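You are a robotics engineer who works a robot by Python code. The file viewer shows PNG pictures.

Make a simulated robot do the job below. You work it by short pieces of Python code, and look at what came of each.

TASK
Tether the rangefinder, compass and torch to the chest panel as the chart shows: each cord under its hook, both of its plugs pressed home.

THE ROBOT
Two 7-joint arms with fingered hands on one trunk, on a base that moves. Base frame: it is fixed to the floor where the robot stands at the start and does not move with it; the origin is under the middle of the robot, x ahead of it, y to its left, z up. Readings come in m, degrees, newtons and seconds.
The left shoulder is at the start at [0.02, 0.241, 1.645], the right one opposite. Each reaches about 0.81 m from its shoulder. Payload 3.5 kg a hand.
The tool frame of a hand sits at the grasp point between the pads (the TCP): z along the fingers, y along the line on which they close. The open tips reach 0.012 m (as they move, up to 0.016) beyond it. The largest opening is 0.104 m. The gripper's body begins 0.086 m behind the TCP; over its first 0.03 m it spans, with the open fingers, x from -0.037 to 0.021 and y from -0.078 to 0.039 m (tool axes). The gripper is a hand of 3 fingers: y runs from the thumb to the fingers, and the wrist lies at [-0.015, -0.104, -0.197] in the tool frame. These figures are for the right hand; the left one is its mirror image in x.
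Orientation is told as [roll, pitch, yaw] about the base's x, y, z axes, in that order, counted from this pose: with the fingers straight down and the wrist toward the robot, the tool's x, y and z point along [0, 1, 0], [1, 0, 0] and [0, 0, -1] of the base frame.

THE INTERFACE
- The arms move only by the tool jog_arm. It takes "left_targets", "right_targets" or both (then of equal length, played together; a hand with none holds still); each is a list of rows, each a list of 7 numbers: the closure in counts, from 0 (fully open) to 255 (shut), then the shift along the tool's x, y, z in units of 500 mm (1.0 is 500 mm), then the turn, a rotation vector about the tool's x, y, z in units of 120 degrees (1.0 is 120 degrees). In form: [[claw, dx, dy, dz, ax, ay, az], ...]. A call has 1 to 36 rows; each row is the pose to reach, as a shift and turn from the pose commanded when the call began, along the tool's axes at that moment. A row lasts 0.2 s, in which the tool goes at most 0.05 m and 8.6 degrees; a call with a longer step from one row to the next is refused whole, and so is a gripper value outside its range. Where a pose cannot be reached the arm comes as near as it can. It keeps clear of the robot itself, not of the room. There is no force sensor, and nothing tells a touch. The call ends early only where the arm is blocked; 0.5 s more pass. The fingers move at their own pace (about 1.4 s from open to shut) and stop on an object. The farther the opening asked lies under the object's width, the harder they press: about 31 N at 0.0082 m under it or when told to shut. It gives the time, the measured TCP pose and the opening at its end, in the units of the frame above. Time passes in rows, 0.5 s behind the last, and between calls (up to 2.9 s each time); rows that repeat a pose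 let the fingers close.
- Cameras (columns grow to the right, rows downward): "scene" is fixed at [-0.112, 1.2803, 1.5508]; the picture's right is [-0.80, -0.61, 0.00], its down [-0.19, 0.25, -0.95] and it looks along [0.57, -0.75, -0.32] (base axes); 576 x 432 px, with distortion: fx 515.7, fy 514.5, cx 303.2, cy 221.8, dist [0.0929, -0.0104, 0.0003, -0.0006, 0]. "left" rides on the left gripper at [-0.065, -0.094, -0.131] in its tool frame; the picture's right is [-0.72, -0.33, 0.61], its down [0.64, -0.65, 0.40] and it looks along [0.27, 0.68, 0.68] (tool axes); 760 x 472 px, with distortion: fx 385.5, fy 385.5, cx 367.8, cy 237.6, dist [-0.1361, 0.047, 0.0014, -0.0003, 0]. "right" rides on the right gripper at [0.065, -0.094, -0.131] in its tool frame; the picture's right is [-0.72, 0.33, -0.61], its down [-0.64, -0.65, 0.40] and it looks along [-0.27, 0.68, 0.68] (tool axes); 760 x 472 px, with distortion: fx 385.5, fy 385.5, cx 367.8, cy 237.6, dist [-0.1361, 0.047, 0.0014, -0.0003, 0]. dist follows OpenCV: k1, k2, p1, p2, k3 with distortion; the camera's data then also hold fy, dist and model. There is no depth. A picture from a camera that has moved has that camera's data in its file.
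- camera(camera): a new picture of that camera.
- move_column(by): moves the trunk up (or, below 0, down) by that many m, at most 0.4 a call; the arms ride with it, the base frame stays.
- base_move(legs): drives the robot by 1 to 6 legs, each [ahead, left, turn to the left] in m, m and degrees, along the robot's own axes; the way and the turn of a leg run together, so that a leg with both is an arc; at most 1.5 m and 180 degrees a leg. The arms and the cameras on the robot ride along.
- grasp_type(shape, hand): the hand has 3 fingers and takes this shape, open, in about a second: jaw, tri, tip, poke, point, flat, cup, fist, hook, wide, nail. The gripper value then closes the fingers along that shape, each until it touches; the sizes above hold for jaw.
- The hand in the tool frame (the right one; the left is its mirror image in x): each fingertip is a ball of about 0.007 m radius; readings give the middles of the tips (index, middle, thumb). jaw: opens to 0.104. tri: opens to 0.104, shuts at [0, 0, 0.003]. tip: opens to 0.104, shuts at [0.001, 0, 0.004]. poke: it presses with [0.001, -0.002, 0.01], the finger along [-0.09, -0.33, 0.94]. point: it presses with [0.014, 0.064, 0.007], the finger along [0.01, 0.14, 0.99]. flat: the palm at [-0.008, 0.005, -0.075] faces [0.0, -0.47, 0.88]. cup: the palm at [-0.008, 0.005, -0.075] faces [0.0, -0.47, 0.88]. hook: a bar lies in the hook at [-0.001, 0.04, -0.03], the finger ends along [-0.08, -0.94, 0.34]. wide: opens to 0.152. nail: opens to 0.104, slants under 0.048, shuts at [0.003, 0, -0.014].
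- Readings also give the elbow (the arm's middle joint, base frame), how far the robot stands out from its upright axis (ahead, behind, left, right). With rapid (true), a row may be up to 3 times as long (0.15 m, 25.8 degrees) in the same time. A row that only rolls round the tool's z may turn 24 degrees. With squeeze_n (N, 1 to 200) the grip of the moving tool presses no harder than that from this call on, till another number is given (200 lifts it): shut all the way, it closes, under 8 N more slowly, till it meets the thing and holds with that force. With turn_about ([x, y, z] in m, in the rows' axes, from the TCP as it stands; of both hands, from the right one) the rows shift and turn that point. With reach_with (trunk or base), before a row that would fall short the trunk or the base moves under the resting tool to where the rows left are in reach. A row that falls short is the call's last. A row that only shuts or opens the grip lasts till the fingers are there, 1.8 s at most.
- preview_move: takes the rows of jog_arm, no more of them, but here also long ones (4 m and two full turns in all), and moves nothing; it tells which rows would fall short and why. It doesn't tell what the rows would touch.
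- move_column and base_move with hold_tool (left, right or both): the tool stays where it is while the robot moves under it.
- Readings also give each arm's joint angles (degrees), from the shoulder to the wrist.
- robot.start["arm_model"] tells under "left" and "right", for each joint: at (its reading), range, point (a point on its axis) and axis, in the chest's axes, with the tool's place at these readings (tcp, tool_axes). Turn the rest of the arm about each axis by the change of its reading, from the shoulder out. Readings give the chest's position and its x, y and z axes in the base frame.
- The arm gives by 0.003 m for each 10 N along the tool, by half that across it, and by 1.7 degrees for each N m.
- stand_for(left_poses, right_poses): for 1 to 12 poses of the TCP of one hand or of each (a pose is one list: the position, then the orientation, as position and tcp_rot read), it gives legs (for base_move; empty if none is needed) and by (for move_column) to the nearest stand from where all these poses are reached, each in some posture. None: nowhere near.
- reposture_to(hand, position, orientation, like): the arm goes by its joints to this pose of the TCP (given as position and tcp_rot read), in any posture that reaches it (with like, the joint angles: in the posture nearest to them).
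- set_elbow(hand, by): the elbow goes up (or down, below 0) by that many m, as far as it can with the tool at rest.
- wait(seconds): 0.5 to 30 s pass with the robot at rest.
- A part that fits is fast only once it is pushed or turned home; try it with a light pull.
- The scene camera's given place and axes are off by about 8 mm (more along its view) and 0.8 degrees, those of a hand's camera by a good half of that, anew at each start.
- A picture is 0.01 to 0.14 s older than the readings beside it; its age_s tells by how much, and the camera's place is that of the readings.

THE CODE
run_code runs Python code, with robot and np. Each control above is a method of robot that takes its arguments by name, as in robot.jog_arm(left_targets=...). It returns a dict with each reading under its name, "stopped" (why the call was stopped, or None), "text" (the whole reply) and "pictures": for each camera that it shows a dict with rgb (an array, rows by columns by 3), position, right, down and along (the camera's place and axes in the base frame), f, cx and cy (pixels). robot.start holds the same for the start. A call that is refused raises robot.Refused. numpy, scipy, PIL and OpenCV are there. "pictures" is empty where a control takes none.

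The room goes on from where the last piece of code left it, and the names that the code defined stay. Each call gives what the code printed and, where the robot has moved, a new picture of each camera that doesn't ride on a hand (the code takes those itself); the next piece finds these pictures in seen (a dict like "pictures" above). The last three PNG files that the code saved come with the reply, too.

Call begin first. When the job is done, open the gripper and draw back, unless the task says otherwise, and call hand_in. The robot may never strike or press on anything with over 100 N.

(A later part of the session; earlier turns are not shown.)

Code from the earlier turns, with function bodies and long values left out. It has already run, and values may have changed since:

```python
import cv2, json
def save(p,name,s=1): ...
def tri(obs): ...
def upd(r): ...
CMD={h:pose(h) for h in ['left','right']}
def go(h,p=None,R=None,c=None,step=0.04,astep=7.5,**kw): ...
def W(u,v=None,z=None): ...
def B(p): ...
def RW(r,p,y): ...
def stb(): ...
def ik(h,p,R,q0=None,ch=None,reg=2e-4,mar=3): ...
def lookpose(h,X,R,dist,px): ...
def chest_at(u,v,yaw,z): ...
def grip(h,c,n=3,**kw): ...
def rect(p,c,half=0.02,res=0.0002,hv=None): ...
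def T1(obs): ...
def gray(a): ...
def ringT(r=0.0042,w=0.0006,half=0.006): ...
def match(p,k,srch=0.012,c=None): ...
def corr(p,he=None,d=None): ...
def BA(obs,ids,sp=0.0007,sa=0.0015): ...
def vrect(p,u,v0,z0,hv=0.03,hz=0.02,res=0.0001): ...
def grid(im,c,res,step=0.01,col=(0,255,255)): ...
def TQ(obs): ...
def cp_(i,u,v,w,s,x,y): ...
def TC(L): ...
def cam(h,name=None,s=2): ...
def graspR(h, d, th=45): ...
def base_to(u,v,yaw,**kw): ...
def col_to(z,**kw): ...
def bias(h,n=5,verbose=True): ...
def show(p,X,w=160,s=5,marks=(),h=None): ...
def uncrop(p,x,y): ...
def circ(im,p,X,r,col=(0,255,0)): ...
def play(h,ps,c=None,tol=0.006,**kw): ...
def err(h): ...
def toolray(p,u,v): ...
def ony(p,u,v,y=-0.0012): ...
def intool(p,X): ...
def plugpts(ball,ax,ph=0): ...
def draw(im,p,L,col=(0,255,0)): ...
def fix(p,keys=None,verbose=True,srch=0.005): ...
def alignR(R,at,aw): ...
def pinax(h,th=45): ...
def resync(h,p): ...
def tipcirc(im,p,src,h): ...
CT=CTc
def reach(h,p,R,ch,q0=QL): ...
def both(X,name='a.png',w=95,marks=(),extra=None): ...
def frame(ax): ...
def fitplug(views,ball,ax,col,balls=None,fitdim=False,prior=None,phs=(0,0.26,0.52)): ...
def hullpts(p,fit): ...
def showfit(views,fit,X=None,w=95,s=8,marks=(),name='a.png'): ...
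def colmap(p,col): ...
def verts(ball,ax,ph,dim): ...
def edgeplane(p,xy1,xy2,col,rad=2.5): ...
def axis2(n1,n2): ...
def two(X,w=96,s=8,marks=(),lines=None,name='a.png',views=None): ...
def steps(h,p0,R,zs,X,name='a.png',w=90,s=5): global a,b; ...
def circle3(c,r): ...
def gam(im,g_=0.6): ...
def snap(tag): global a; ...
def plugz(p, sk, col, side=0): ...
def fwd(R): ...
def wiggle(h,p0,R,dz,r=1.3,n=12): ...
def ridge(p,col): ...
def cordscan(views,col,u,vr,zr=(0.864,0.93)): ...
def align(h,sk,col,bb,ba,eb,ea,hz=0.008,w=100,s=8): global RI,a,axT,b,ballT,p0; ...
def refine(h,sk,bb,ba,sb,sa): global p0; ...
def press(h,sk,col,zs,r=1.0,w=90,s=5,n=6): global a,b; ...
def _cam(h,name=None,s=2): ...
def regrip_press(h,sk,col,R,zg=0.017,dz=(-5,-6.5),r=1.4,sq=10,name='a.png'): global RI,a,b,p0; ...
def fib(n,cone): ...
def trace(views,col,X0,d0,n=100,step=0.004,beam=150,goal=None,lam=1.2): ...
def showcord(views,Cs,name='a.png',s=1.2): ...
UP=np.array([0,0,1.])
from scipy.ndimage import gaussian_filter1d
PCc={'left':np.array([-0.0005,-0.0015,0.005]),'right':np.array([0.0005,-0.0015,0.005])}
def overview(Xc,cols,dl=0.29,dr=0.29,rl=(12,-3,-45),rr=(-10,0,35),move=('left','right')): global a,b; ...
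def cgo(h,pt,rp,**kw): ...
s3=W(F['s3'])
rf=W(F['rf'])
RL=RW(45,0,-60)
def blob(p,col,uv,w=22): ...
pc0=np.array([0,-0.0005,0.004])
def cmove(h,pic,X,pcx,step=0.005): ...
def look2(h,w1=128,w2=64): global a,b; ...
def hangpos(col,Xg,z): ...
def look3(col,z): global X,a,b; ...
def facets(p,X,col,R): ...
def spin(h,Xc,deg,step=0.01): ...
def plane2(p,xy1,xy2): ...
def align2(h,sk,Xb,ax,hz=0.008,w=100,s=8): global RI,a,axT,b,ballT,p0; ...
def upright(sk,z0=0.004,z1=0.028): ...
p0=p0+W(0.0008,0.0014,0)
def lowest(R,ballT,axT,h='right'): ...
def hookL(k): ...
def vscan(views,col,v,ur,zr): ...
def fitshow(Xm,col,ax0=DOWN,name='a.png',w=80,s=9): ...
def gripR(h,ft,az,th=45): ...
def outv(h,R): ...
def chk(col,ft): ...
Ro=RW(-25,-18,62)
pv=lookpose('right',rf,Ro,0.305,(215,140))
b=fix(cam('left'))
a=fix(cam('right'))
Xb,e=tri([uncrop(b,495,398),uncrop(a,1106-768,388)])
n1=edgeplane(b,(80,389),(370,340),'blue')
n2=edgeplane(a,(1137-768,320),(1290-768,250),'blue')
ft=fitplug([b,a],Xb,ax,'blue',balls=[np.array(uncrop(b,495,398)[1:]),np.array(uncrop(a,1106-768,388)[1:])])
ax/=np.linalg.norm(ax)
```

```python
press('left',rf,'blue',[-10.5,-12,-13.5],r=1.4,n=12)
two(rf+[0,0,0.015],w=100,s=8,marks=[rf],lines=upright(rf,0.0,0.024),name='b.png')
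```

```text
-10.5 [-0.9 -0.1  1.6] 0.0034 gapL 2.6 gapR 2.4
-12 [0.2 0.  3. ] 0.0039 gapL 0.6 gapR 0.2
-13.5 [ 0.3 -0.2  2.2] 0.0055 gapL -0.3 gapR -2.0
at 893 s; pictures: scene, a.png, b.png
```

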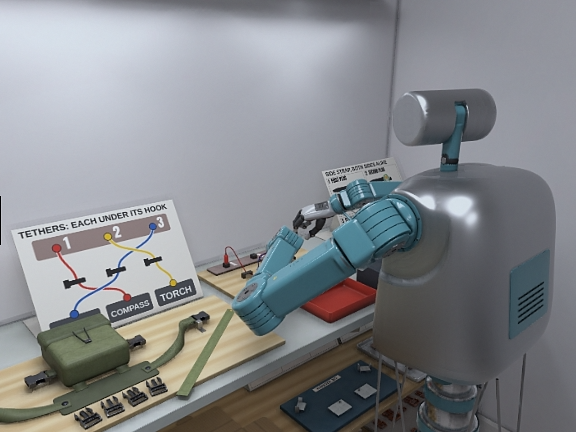

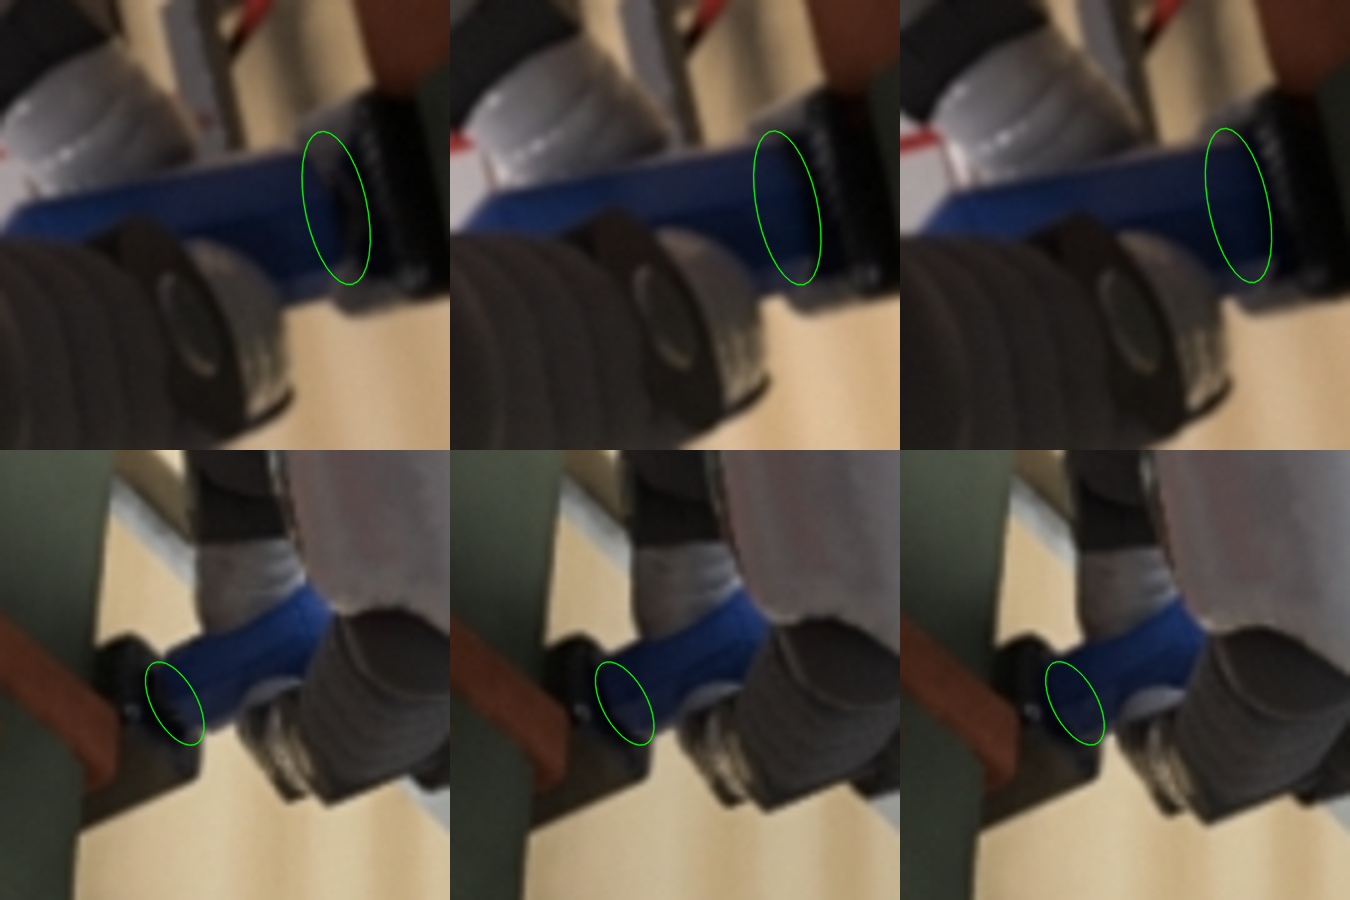

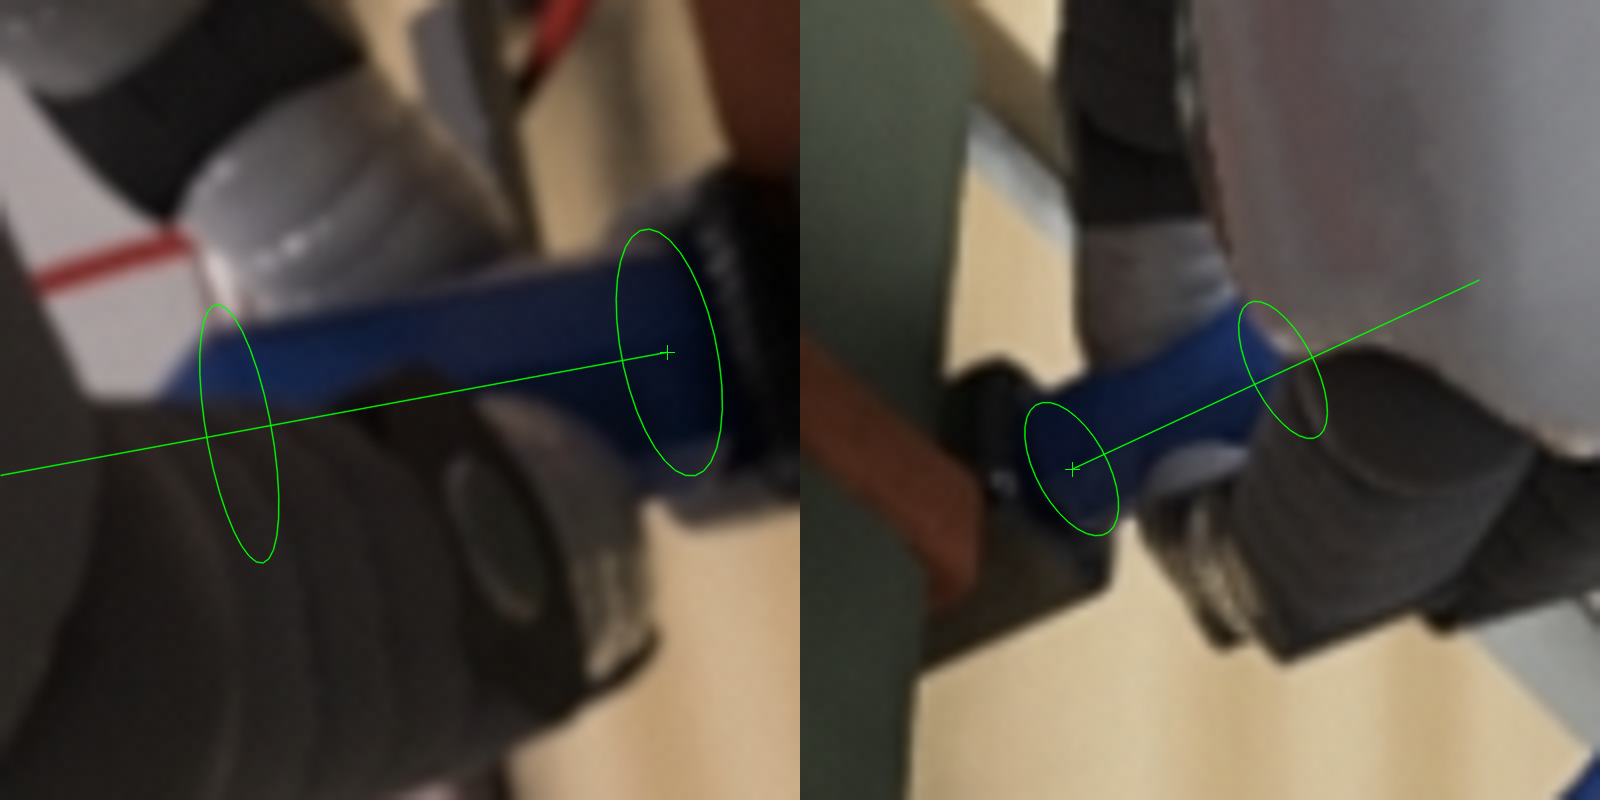

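```python
press('left',rf,'blue',[-15],r=1.0,n=6)
go('left',p0+[0,0,-0.0115],RI,step=0.002,tol=0.02)
grip('left',190,4)
go('left',CMD['left'][0]-fwd(RI)*0.03+[0,0,0.018],RI,step=0.005)
go('left',CMD['left'][0]-fwd(RI)*0.02+[0,0,0.05],RI,step=0.01)
Rv=RW(15,-5,-55);go('left',lookpose('left',W(0.81,0.30,0.89),Rv,0.31,(540,200)),Rv,step=0.02)
Rv=RW(-10,-10,62);go('right',lookpose('right',W(0.82,0.28,0.89),Rv,0.29,(220,200)),Rv,step=0.02)
b=fix(cam('left'));a=fix(cam('right'));print(plugz(b,rf,'blue'),plugz(a,rf,'blue'),plugz(b,s3,'blue'),plugz(a,s3,'blue'))
def big(name='b.png'): save(np.hstack([cv2.resize(b['rgb'][:,330:],None,fx=2,fy=2,interpolation=cv2.INTER_CUBIC),cv2.resize(a['rgb'][:,:430],None,fx=2,fy=2,interpolation=cv2.INTER_CUBIC)]),name)
big('a.png');stb()
```

```text
-15 [-0.1 -1.3  2.3] 0.0055 gapL -0.8 gapR -2.5
left gap 0.0271 [[0.0007, 0.0211, 0.0042], [0.0091, -0.0036, -0.0479], [0.0001, -0.0208, 0.0032]]
fix ['s2', 'to', 'n1', 'n2', 'cc', 'btn'] [ 0.1  0.6 -0.2] [-0.1   0.07 -0.07] res 1.1
fix ['s2', 'n1', 'n2', 'n3', 'cc', 'btn'] [ 0.7 -0.  -0. ] [ 0.05 -0.04 -0.05] res 0.225
(np.float64(12.4), np.float64(28.7)) (np.float64(-0.1), np.float64(28.9)) (np.float64(0.2), np.float64(29.2)) (np.float64(9.1), np.float64(22.3))
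left B [0.7975 0.4129 1.0328] [ 15.1  -5.  -55.1] gap 0.0271 tip q [67.0, 32.1, -41.9, 90.7, 61.2, -74.0, -21.2] elb [0.481 0.629 1.098]
right B [0.8346 0.1636 0.9954] [-10.   -9.9  61.9] gap 0.0199 tip q [85.3, 31.2, -78.2, 76.2, 84.8, -45.5, -21.2] elb [ 0.537 -0.13   1.161]
t 903.6 base [0.1964 0.2346] 1.8 chest [0.2375 0.2345 1.2136] [0.9801, -0.1571, -0.1214] [-0.307, 0.447] [0.67, 0.24, 0.462, 0.444]
at 904 s; pictures: scene, a.png
```

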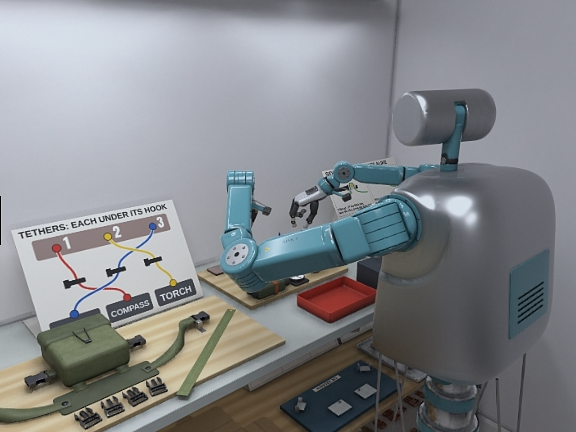

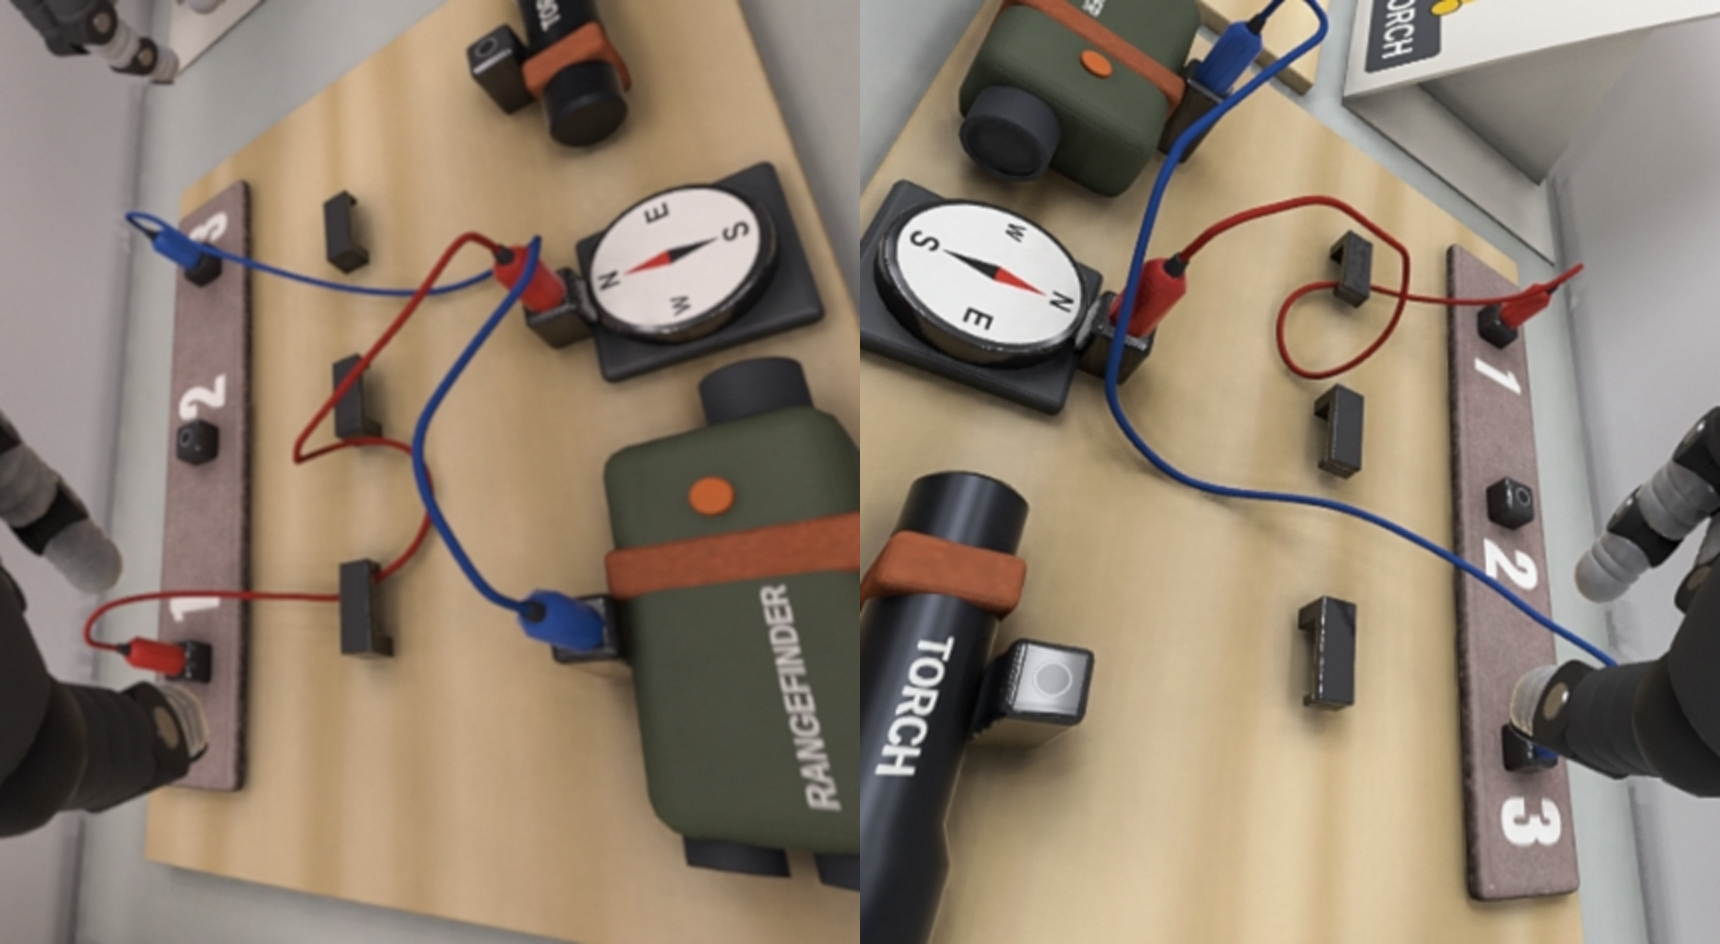

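```python
C1=gaussian_filter1d(trace([b,a],'blue',rf+[0,0,0.037],UP,n=125,goal=s3+[0,0,0.037]),1.0,axis=0,mode='nearest')
showcord([b,a],[C1])
for i in range(0,len(C1),4): print(i,B(C1[i]).round(3))
for u in np.arange(0.79,0.92,0.015): print(cordscan([b,a],'blue',u,(0.17,0.26),(0.864,0.94)))
```

```text
0 [0.756 0.395 0.942]
4 [0.76  0.391 0.954]
8 [0.764 0.378 0.963]
12 [0.766 0.363 0.965]
16 [0.762 0.348 0.963]
20 [0.756 0.334 0.958]
24 [0.75  0.322 0.949]
28 [0.745 0.309 0.942]
32 [0.742 0.295 0.934]
36 [0.746 0.285 0.923]
40 [0.75  0.276 0.911]
44 [0.754 0.266 0.899]
48 [0.758 0.257 0.887]
52 [0.766 0.255 0.873]
56 [0.777 0.256 0.862]
60 [0.791 0.254 0.856]
64 [0.801 0.247 0.864]
68 [0.813 0.244 0.874]
72 [0.826 0.243 0.883]
76 [0.838 0.24  0.893]
80 [0.85  0.234 0.901]
84 [0.862 0.227 0.909]
88 [0.874 0.219 0.916]
92 [0.886 0.211 0.922]
96 [0.898 0.201 0.928]
100 [0.91  0.194 0.934]
104 [0.916 0.198 0.926]
108 [0.904 0.205 0.921]
112 [0.889 0.21  0.921]
116 [0.877 0.218 0.915]
120 [0.866 0.227 0.907]
124 [0.858 0.236 0.898]
(array([0.79  , 0.2455, 0.8675]), 0.481)
(array([0.805, 0.245, 0.869]), 0.579)
(array([0.82 , 0.244, 0.879]), 0.405)
(array([0.835, 0.241, 0.891]), 0.453)
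(array([0.85  , 0.234 , 0.9015]), 0.366)
(array([0.865 , 0.225 , 0.9105]), 0.57)
(array([0.88  , 0.215 , 0.9185]), 0.85)
(array([0.895 , 0.2045, 0.9245]), 1.36)
(array([0.91  , 0.1965, 0.9295]), 1.611)
at 904 s; pictures: a.png
```

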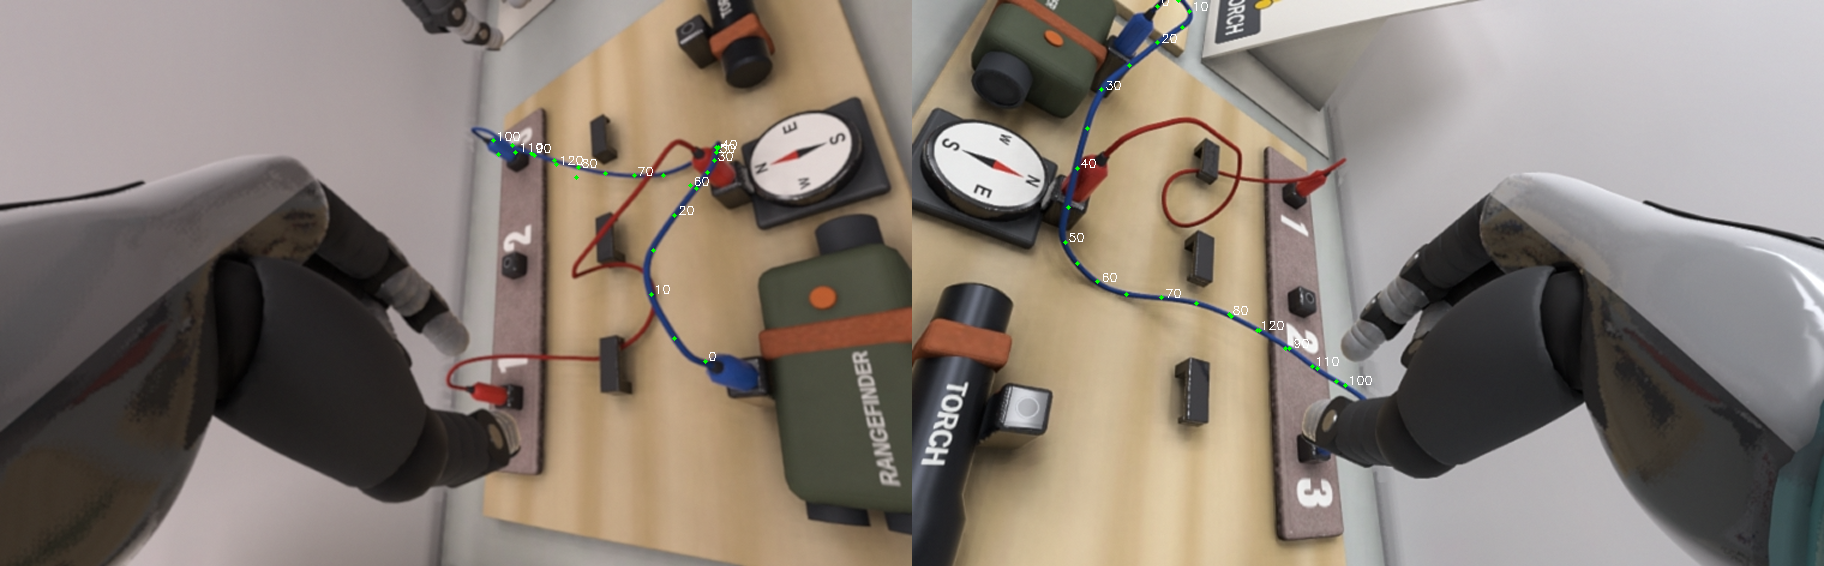

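```python
for v in (0.335,0.328,0.32): print(vscan([b,a],'blue',v,(0.73,0.78),(0.93,0.98)))
Xc=vscan([b,a],'blue',0.328,(0.73,0.78),(0.93,0.98))[0]
cgo('left',Xc+[0,0,0.045],(0,0,-27),step=0.015,astep=7,c=200)
b=fix(cam('left'));resync('left',b)
cgo('left',Xc-[0,0,0.001],(0,0,-27),c=205)
b=fix(cam('left'));a=fix(cam('right'));Xq=b['tcp'][0]+b['tcp'][1]@PCc['left'];print(B(Xq));both(Xq,marks=[Xq,W(Xc)])
```

```text
(array([0.756, 0.335, 0.958]), 1.538)
(array([0.74  , 0.328 , 0.9645]), 1.494)
(array([0.7495, 0.32  , 0.949 ]), 1.525)
fix ['s2', 'to', 'n2', 'n3', 'cc', 'btn'] [ 0.4 -0.1  1. ] [-0.03 -0.02 -0.  ] res 0.175
fix ['to', 'n2', 'n3', 'cc', 'btn'] [ 0.6  0.9 -1. ] [0.06 0.02 0.03] res 0.775
fix ['s2', 'n1', 'n2', 'n3', 'cc', 'btn'] [ 0.1 -0.5 -0.3] [-0.02 -0.16  0.04] res 0.25
[0.7414 0.3294 0.9616]
at 907 s; pictures: scene, a.png
```

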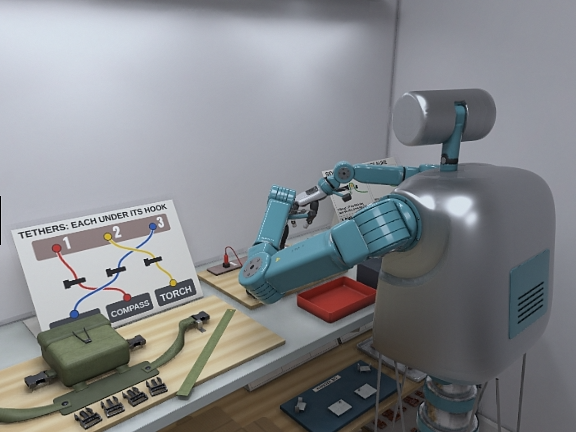

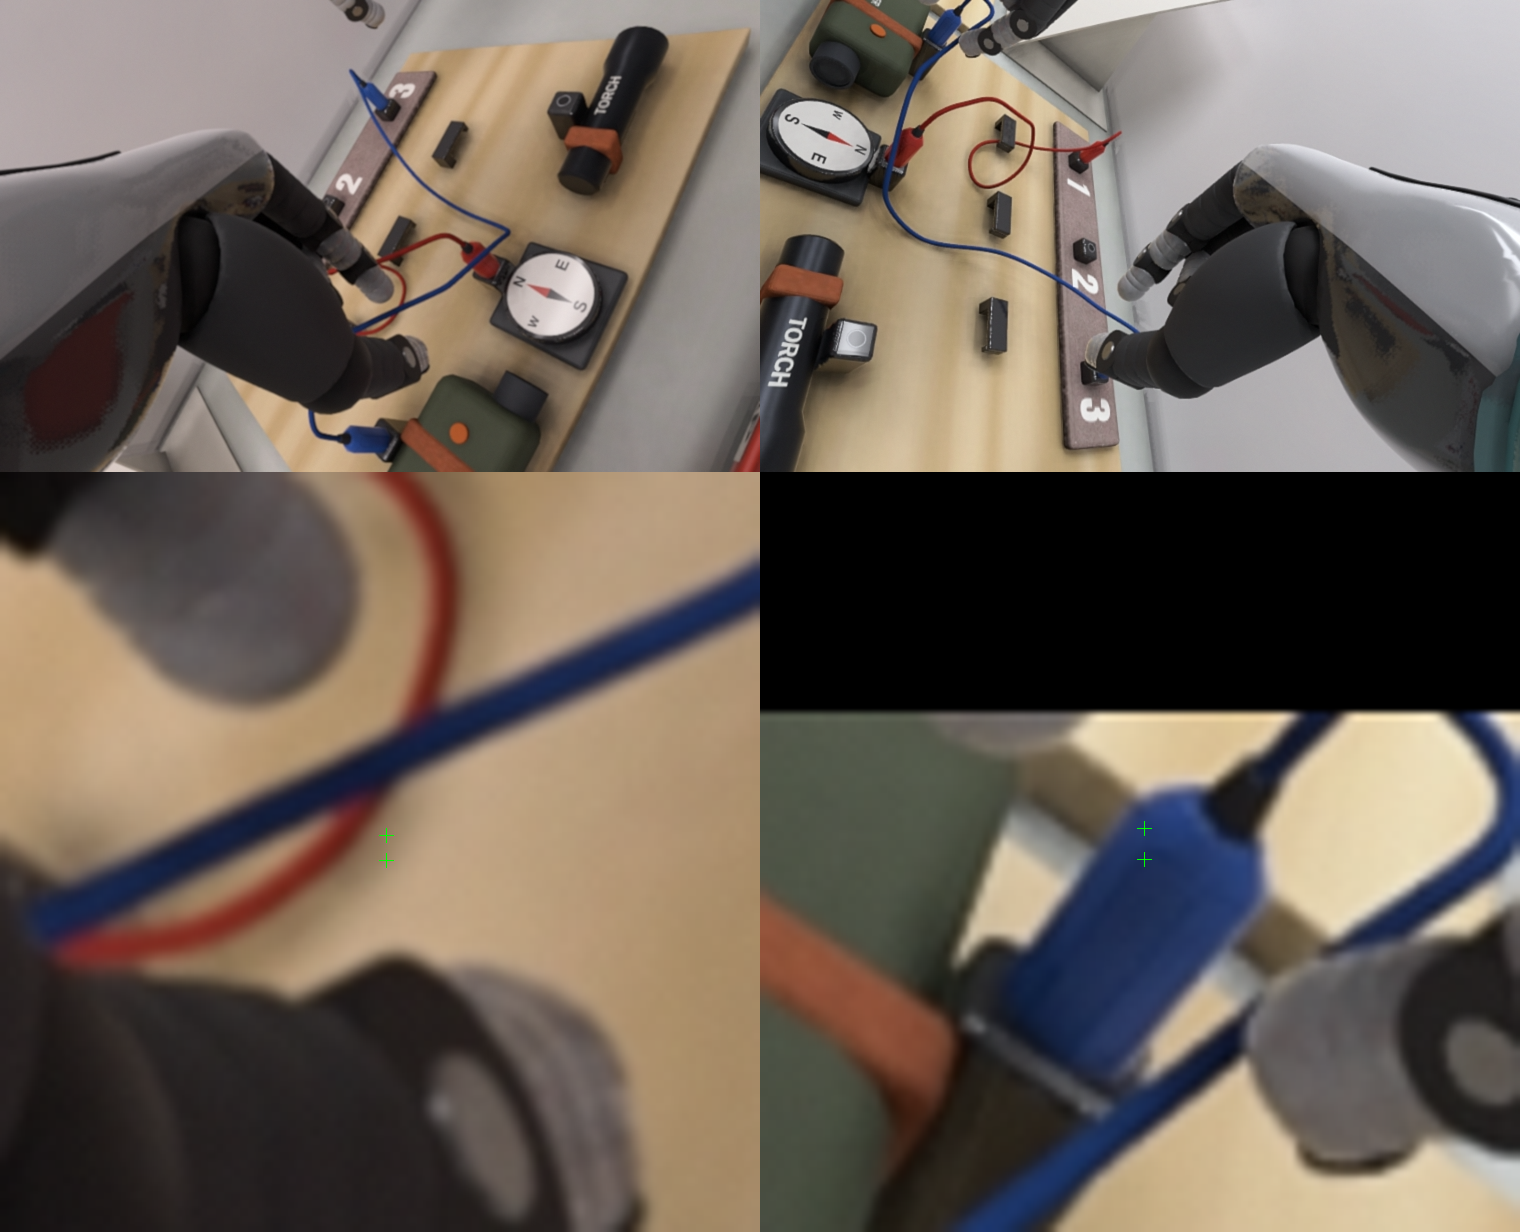

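```python
Xc=np.array([0.7528,0.328,0.954]);resync('left',b)
cgo('left',(0.7528,0.328,0.9625),(0,0,-27),c=205);cgo('left',Xc-[0,0,0.001],(0,0,-27))
b=fix(cam('left'));a=fix(cam('right'));Xq=b['tcp'][0]+b['tcp'][1]@PCc['left'];print(B(Xq));two(Xq,w=80,s=8,marks=[Xq])
```

```text
fix ['to', 'n2', 'n3', 'cc'] [0.1 0.8 0.9] [-0.04 -0.04  0.09] res 0.375
fix ['s2', 'n1', 'n2', 'n3', 'cc', 'btn'] [ 0.1 -0.4 -0.3] [-0.04 -0.16  0.03] res 0.225
[0.7523 0.3293 0.9545]
at 909 s; pictures: scene, a.png
```

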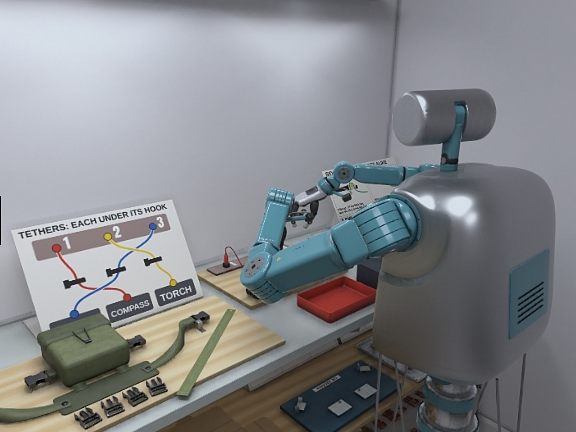

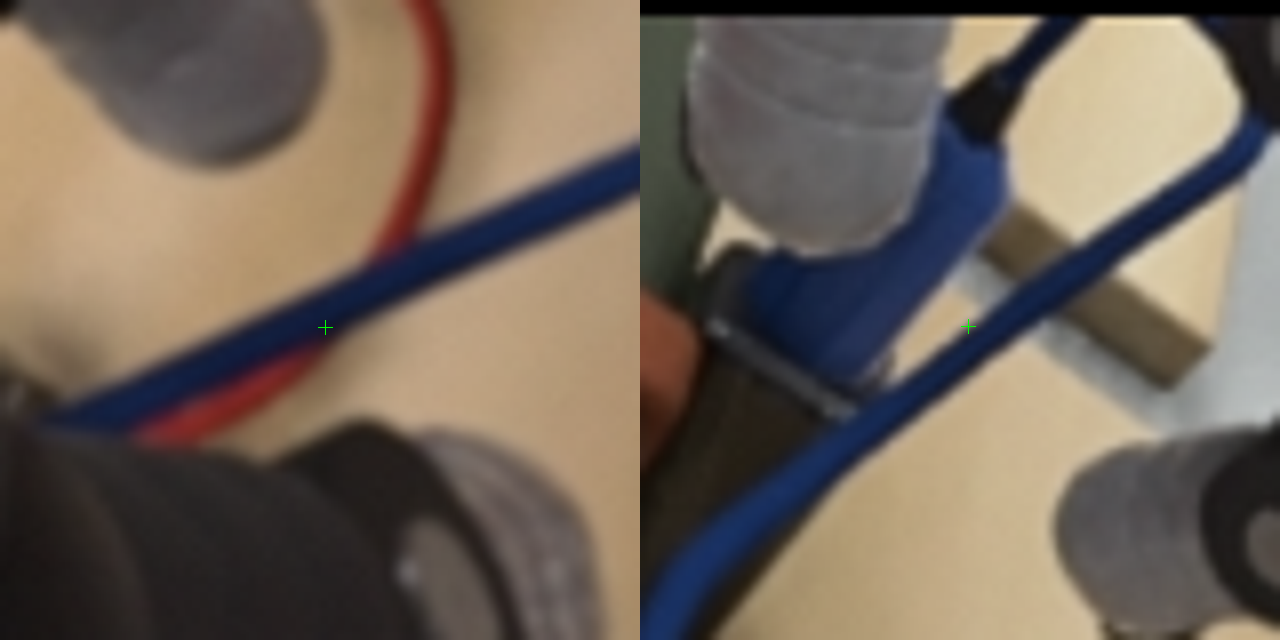

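```python
cgo('left',Xc+[0.001,0,-0.0025],(0,0,-27))
grip('left',255,5,squeeze_n=8)
cgo('left',(0.762,0.35,1.0),(10,0,-20),step=0.005)
b0=cam('left');a0=cam('right')
cgo('left',(0.795,0.352,0.992),(10,0,15),step=0.005)
b=fix(cam('left'));a=fix(cam('right'));save(np.vstack([np.hstack([b0['rgb'],a0['rgb']]),np.hstack([b['rgb'],a['rgb']])]),'a.png')
```

```text
left gap 0.0 [[-0.0025, 0.0026, 0.0042], [0.0074, -0.0042, -0.0546], [-0.0007, -0.0073, 0.003]]
fix ['s2', 'n1', 'n2'] [-0.1 -0.3 -0.5] [ 0.01  0.01 -0.01] res 0.225
fix ['s2', 'n1', 'n2', 'n3', 'cc', 'btn'] [ 0.2 -0.4 -0.2] [-0.02 -0.12  0.08] res 0.25
at 917 s; pictures: scene, a.png
```

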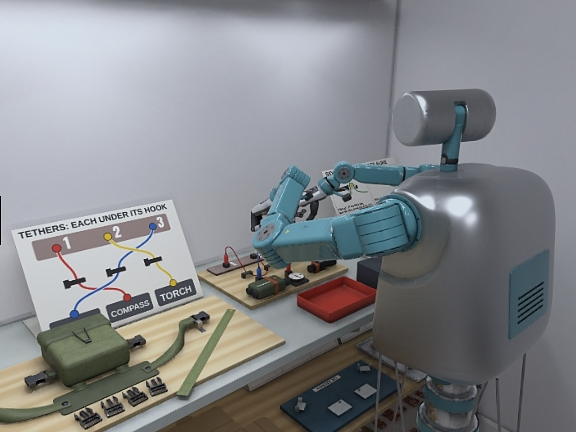

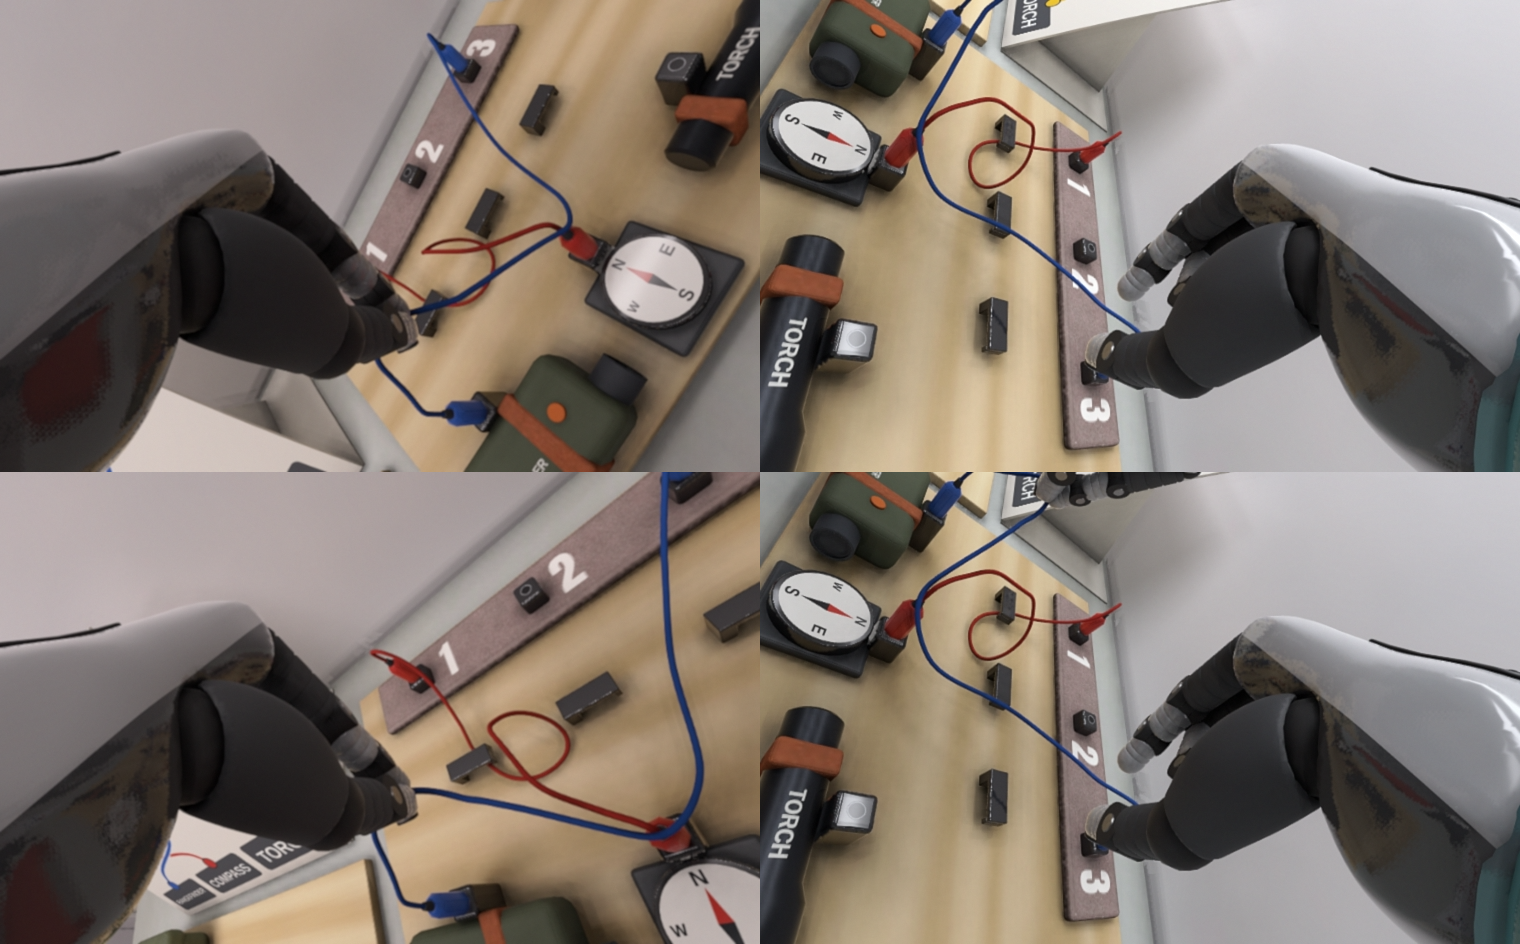

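```python
cgo('left',(0.768,0.35,1.008),(-30,0,-10),step=0.005)
b0=cam('left');a0=cam('right')
cgo('left',(0.795,0.355,1.0),(-30,0,22),step=0.005)
b=fix(cam('left'));a=fix(cam('right'));save(np.vstack([np.hstack([b0['rgb'],a0['rgb']]),np.hstack([b['rgb'],a['rgb']])]),'a.png');stb()
```

```text
fix ['s2', 'n1', 'n2', 'n3'] [0.2 0.6 0.3] [ 0.01 -0.02  0.05] res 0.2
fix ['s2', 'n1', 'n2', 'n3', 'cc', 'btn'] [ 0.1 -0.4 -0.3] [-0.02 -0.16  0.04] res 0.175
left B [0.795  0.3589 1.006 ] [-29.8  -0.3  22.1] gap 0.0 tip q [53.5, 21.8, -36.4, 101.9, 25.2, -83.5, 71.8] elb [0.47  0.58  1.028]
right B [0.8345 0.1636 0.9952] [-10.2  -9.9  62.1] gap 0.0199 tip q [85.4, 31.3, -78.2, 76.5, 84.5, -45.5, -20.9] elb [ 0.54  -0.128  1.162]
t 921.5 base [0.1964 0.2346] 1.8 chest [0.2384 0.2353 1.2123] [0.98, -0.157, -0.1218] [-0.307, 0.447] [0.67, 0.24, 0.409, 0.444]
at 922 s; pictures: scene, a.png
```

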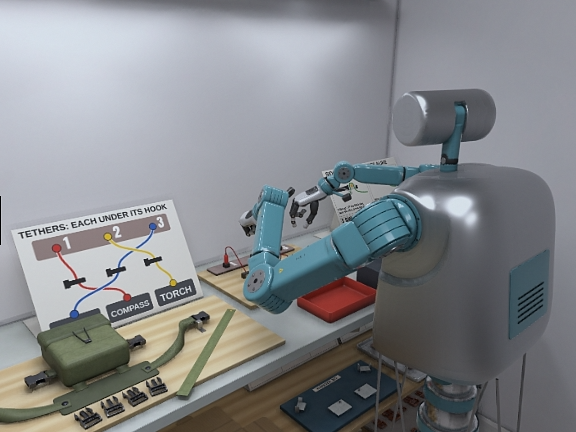

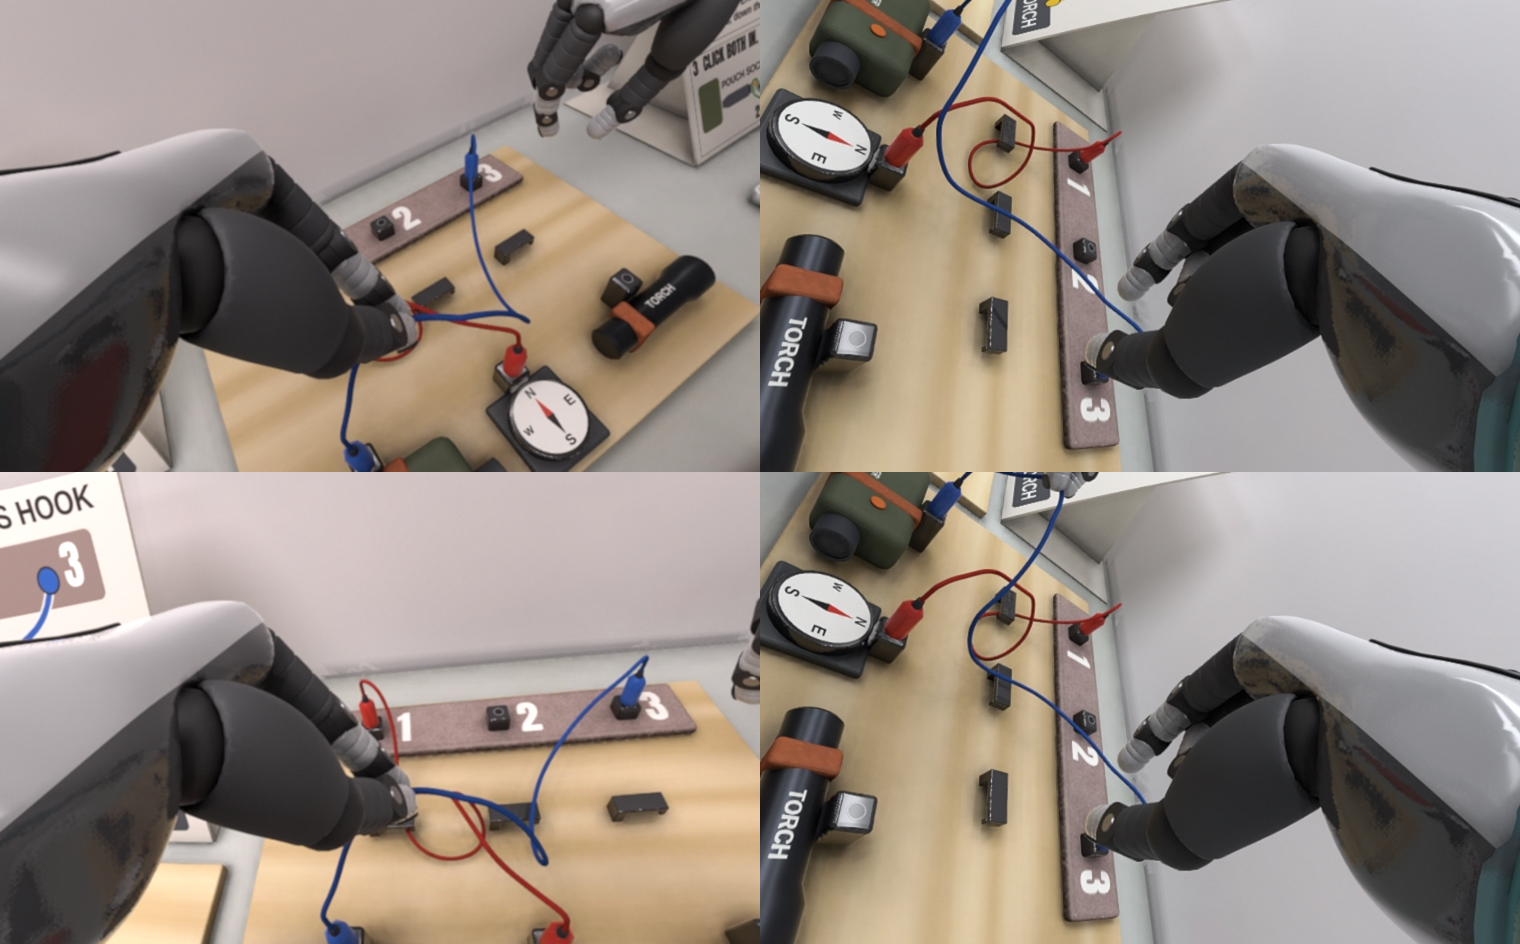

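```python
cgo('left',(0.80,0.352,0.975),(-15,0,25),step=0.005)
grip('left',175,4)
cgo('left',(0.80,0.36,1.03),(-10,0,20),step=0.01)
Rv=RW(15,-5,-55);go('left',lookpose('left',W(0.82,0.29,0.89),Rv,0.31,(540,200)),Rv,step=0.02,c=200)
b=fix(cam('left'));a=fix(cam('right'))
C1=gaussian_filter1d(trace([b,a],'blue',rf+[0,0,0.037],UP,n=100,goal=s3+[0,0,0.037]),1.0,axis=0,mode='nearest')
showcord([b,a],[C1]);big()
for i in range(0,len(C1),4): print(i,B(C1[i]).round(3))
```

```text
left gap 0.033 [[-0.001, 0.024, 0.0045], [0.0096, -0.0037, -0.0465], [-0.0001, -0.0255, 0.003]]
fix ['s2', 'to', 'n2', 'cc', 'btn'] [ 0.1  0.4 -0.6] [ 0.01  0.06 -0.05] res 0.325
fix ['s2', 'n1', 'n3', 'cc', 'btn'] [ 0.1 -0.4 -0.3] [-0.02 -0.15  0.05] res 0.225
0 [0.756 0.395 0.942]
4 [0.762 0.392 0.954]
8 [0.771 0.383 0.964]
12 [0.781 0.372 0.97 ]
16 [0.784 0.358 0.974]
20 [0.783 0.342 0.976]
24 [0.781 0.328 0.97 ]
28 [0.778 0.317 0.959]
32 [0.777 0.305 0.95 ]
36 [0.777 0.294 0.938]
40 [0.776 0.286 0.924]
44 [0.777 0.278 0.91 ]
48 [0.778 0.273 0.895]
52 [0.785 0.269 0.882]
56 [0.797 0.268 0.872]
60 [0.812 0.267 0.867]
64 [0.826 0.265 0.872]
68 [0.841 0.269 0.871]
72 [0.854 0.275 0.864]
76 [0.863 0.284 0.856]
80 [0.862 0.3   0.856]
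84 [0.857 0.315 0.86 ]
88 [0.85  0.329 0.863]
92 [0.841 0.341 0.865]
96 [0.829 0.352 0.868]
100 [0.818 0.36  0.87 ]
at 929 s; pictures: scene, a.png, b.png
```

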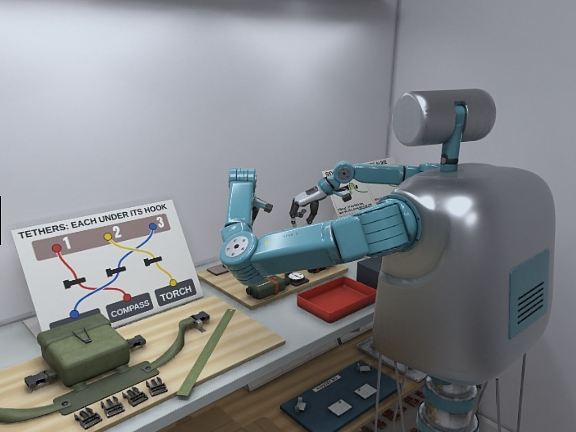

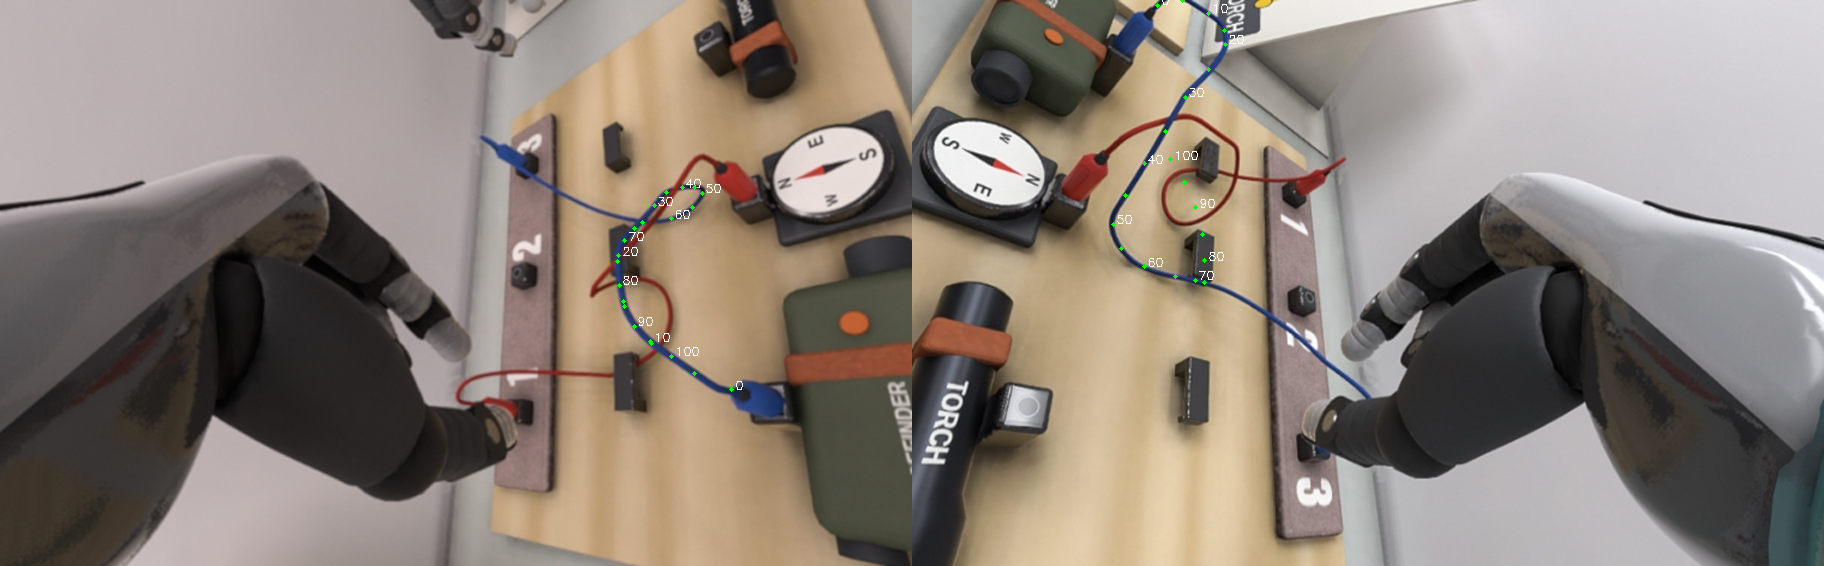

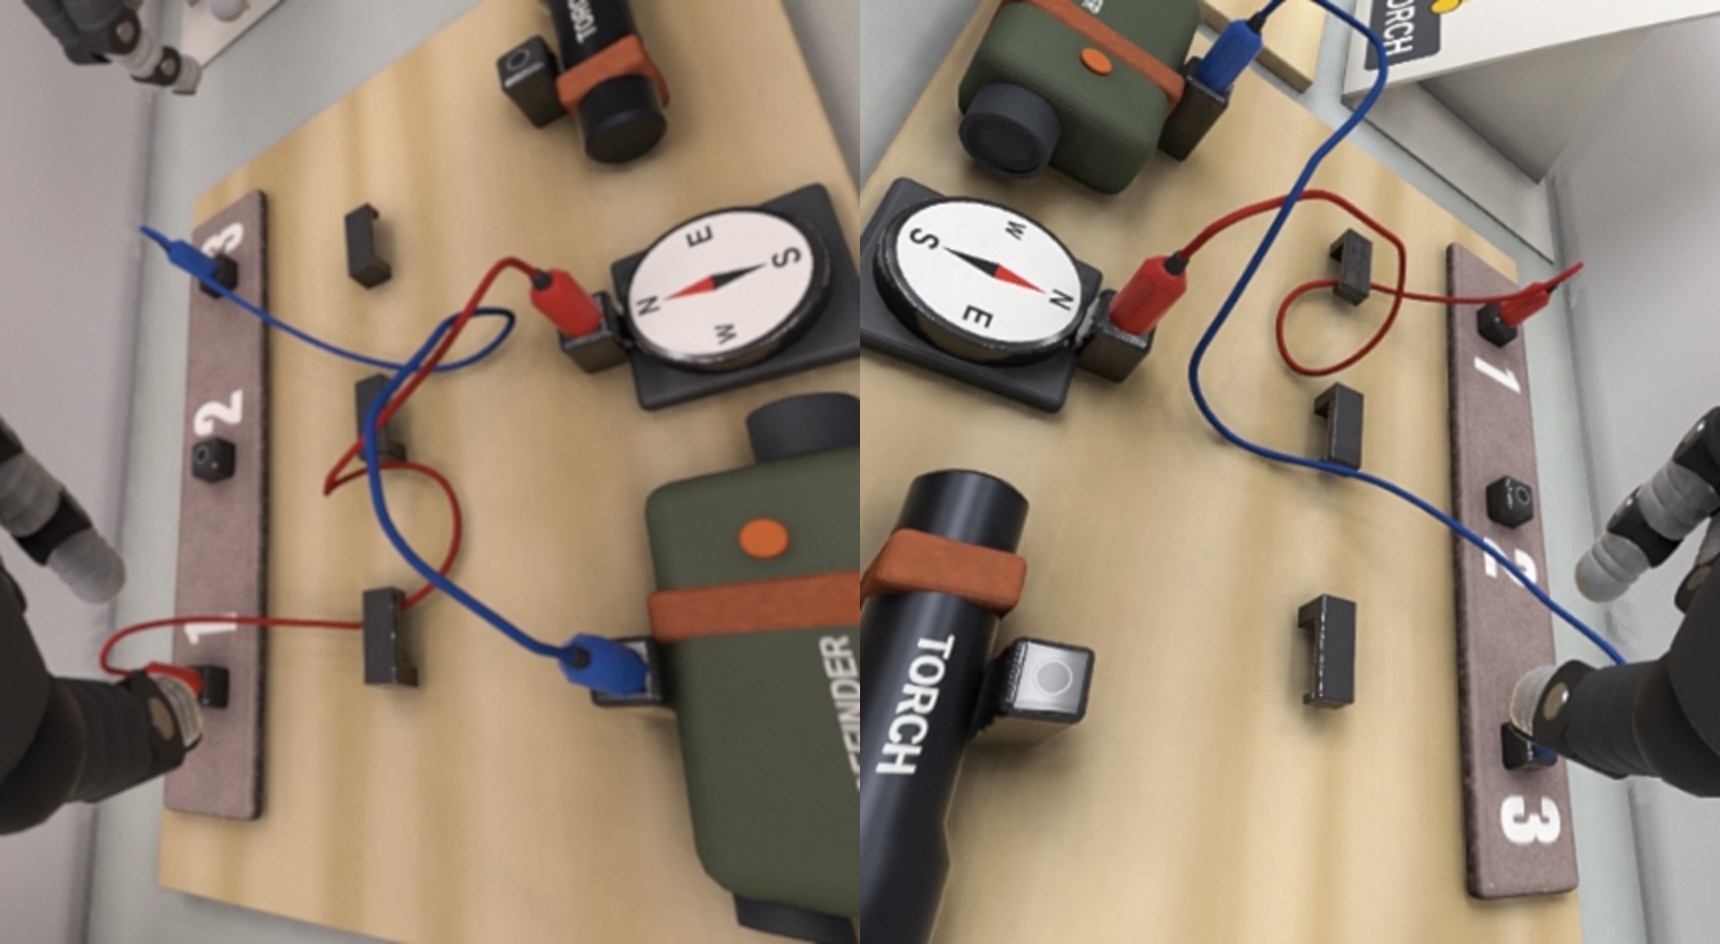

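```python
for u in np.arange(0.82,0.90,0.012): print(cordscan([b,a],'blue',u,(0.20,0.275),(0.864,0.93)))
for st_ in [(0.196,0.235,2),(0.195,0.28,11),(0.195,0.31,13)]:
    ch=chest_at(*st_,1.21);out=[]
    for X,rp in [((0.868,0.295,0.877),(-15,-7,75)),((0.868,0.295,0.877),(-20,-7,80)),((0.868,0.24,0.92),(-15,-7,70))]:
        q,e1,e2,pts=ik('right',W(X),RW(*rp),None,ch);out.append((float(round(e1,4)),int(q[3]),B(W(X)+RW(*rp)@CT['right'][0]).round(3)))
    print(st_,out)
```

```text
(array([0.82  , 0.261 , 0.8765]), 0.966)
(array([0.832 , 0.265 , 0.8735]), 1.148)
(array([0.844 , 0.27  , 0.8695]), 1.512)
(array([0.856, 0.275, 0.864]), 1.491)
(array([0.868, 0.245, 0.903]), 0.355)
(array([0.88  , 0.234 , 0.9115]), 0.849)
(array([0.892 , 0.2215, 0.92  ]), 1.182)
(0.196, 0.235, 2) [(0.0027, 11, array([0.747, 0.218, 0.973])), (0.0002, 18, array([0.745, 0.211, 0.964])), (0.0, 46, array([0.74 , 0.174, 1.016]))]
(0.195, 0.28, 11) [(0.0, 56, array([0.747, 0.218, 0.973])), (0.0, 58, array([0.745, 0.211, 0.964])), (0.0, 69, array([0.74 , 0.174, 1.016]))]
(0.195, 0.31, 13) [(0.0, 63, array([0.747, 0.218, 0.973])), (0.0, 65, array([0.745, 0.211, 0.964])), (0.0, 74, array([0.74 , 0.174, 1.016]))]
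at 929 s; pictures: none, as the robot has not moved
```

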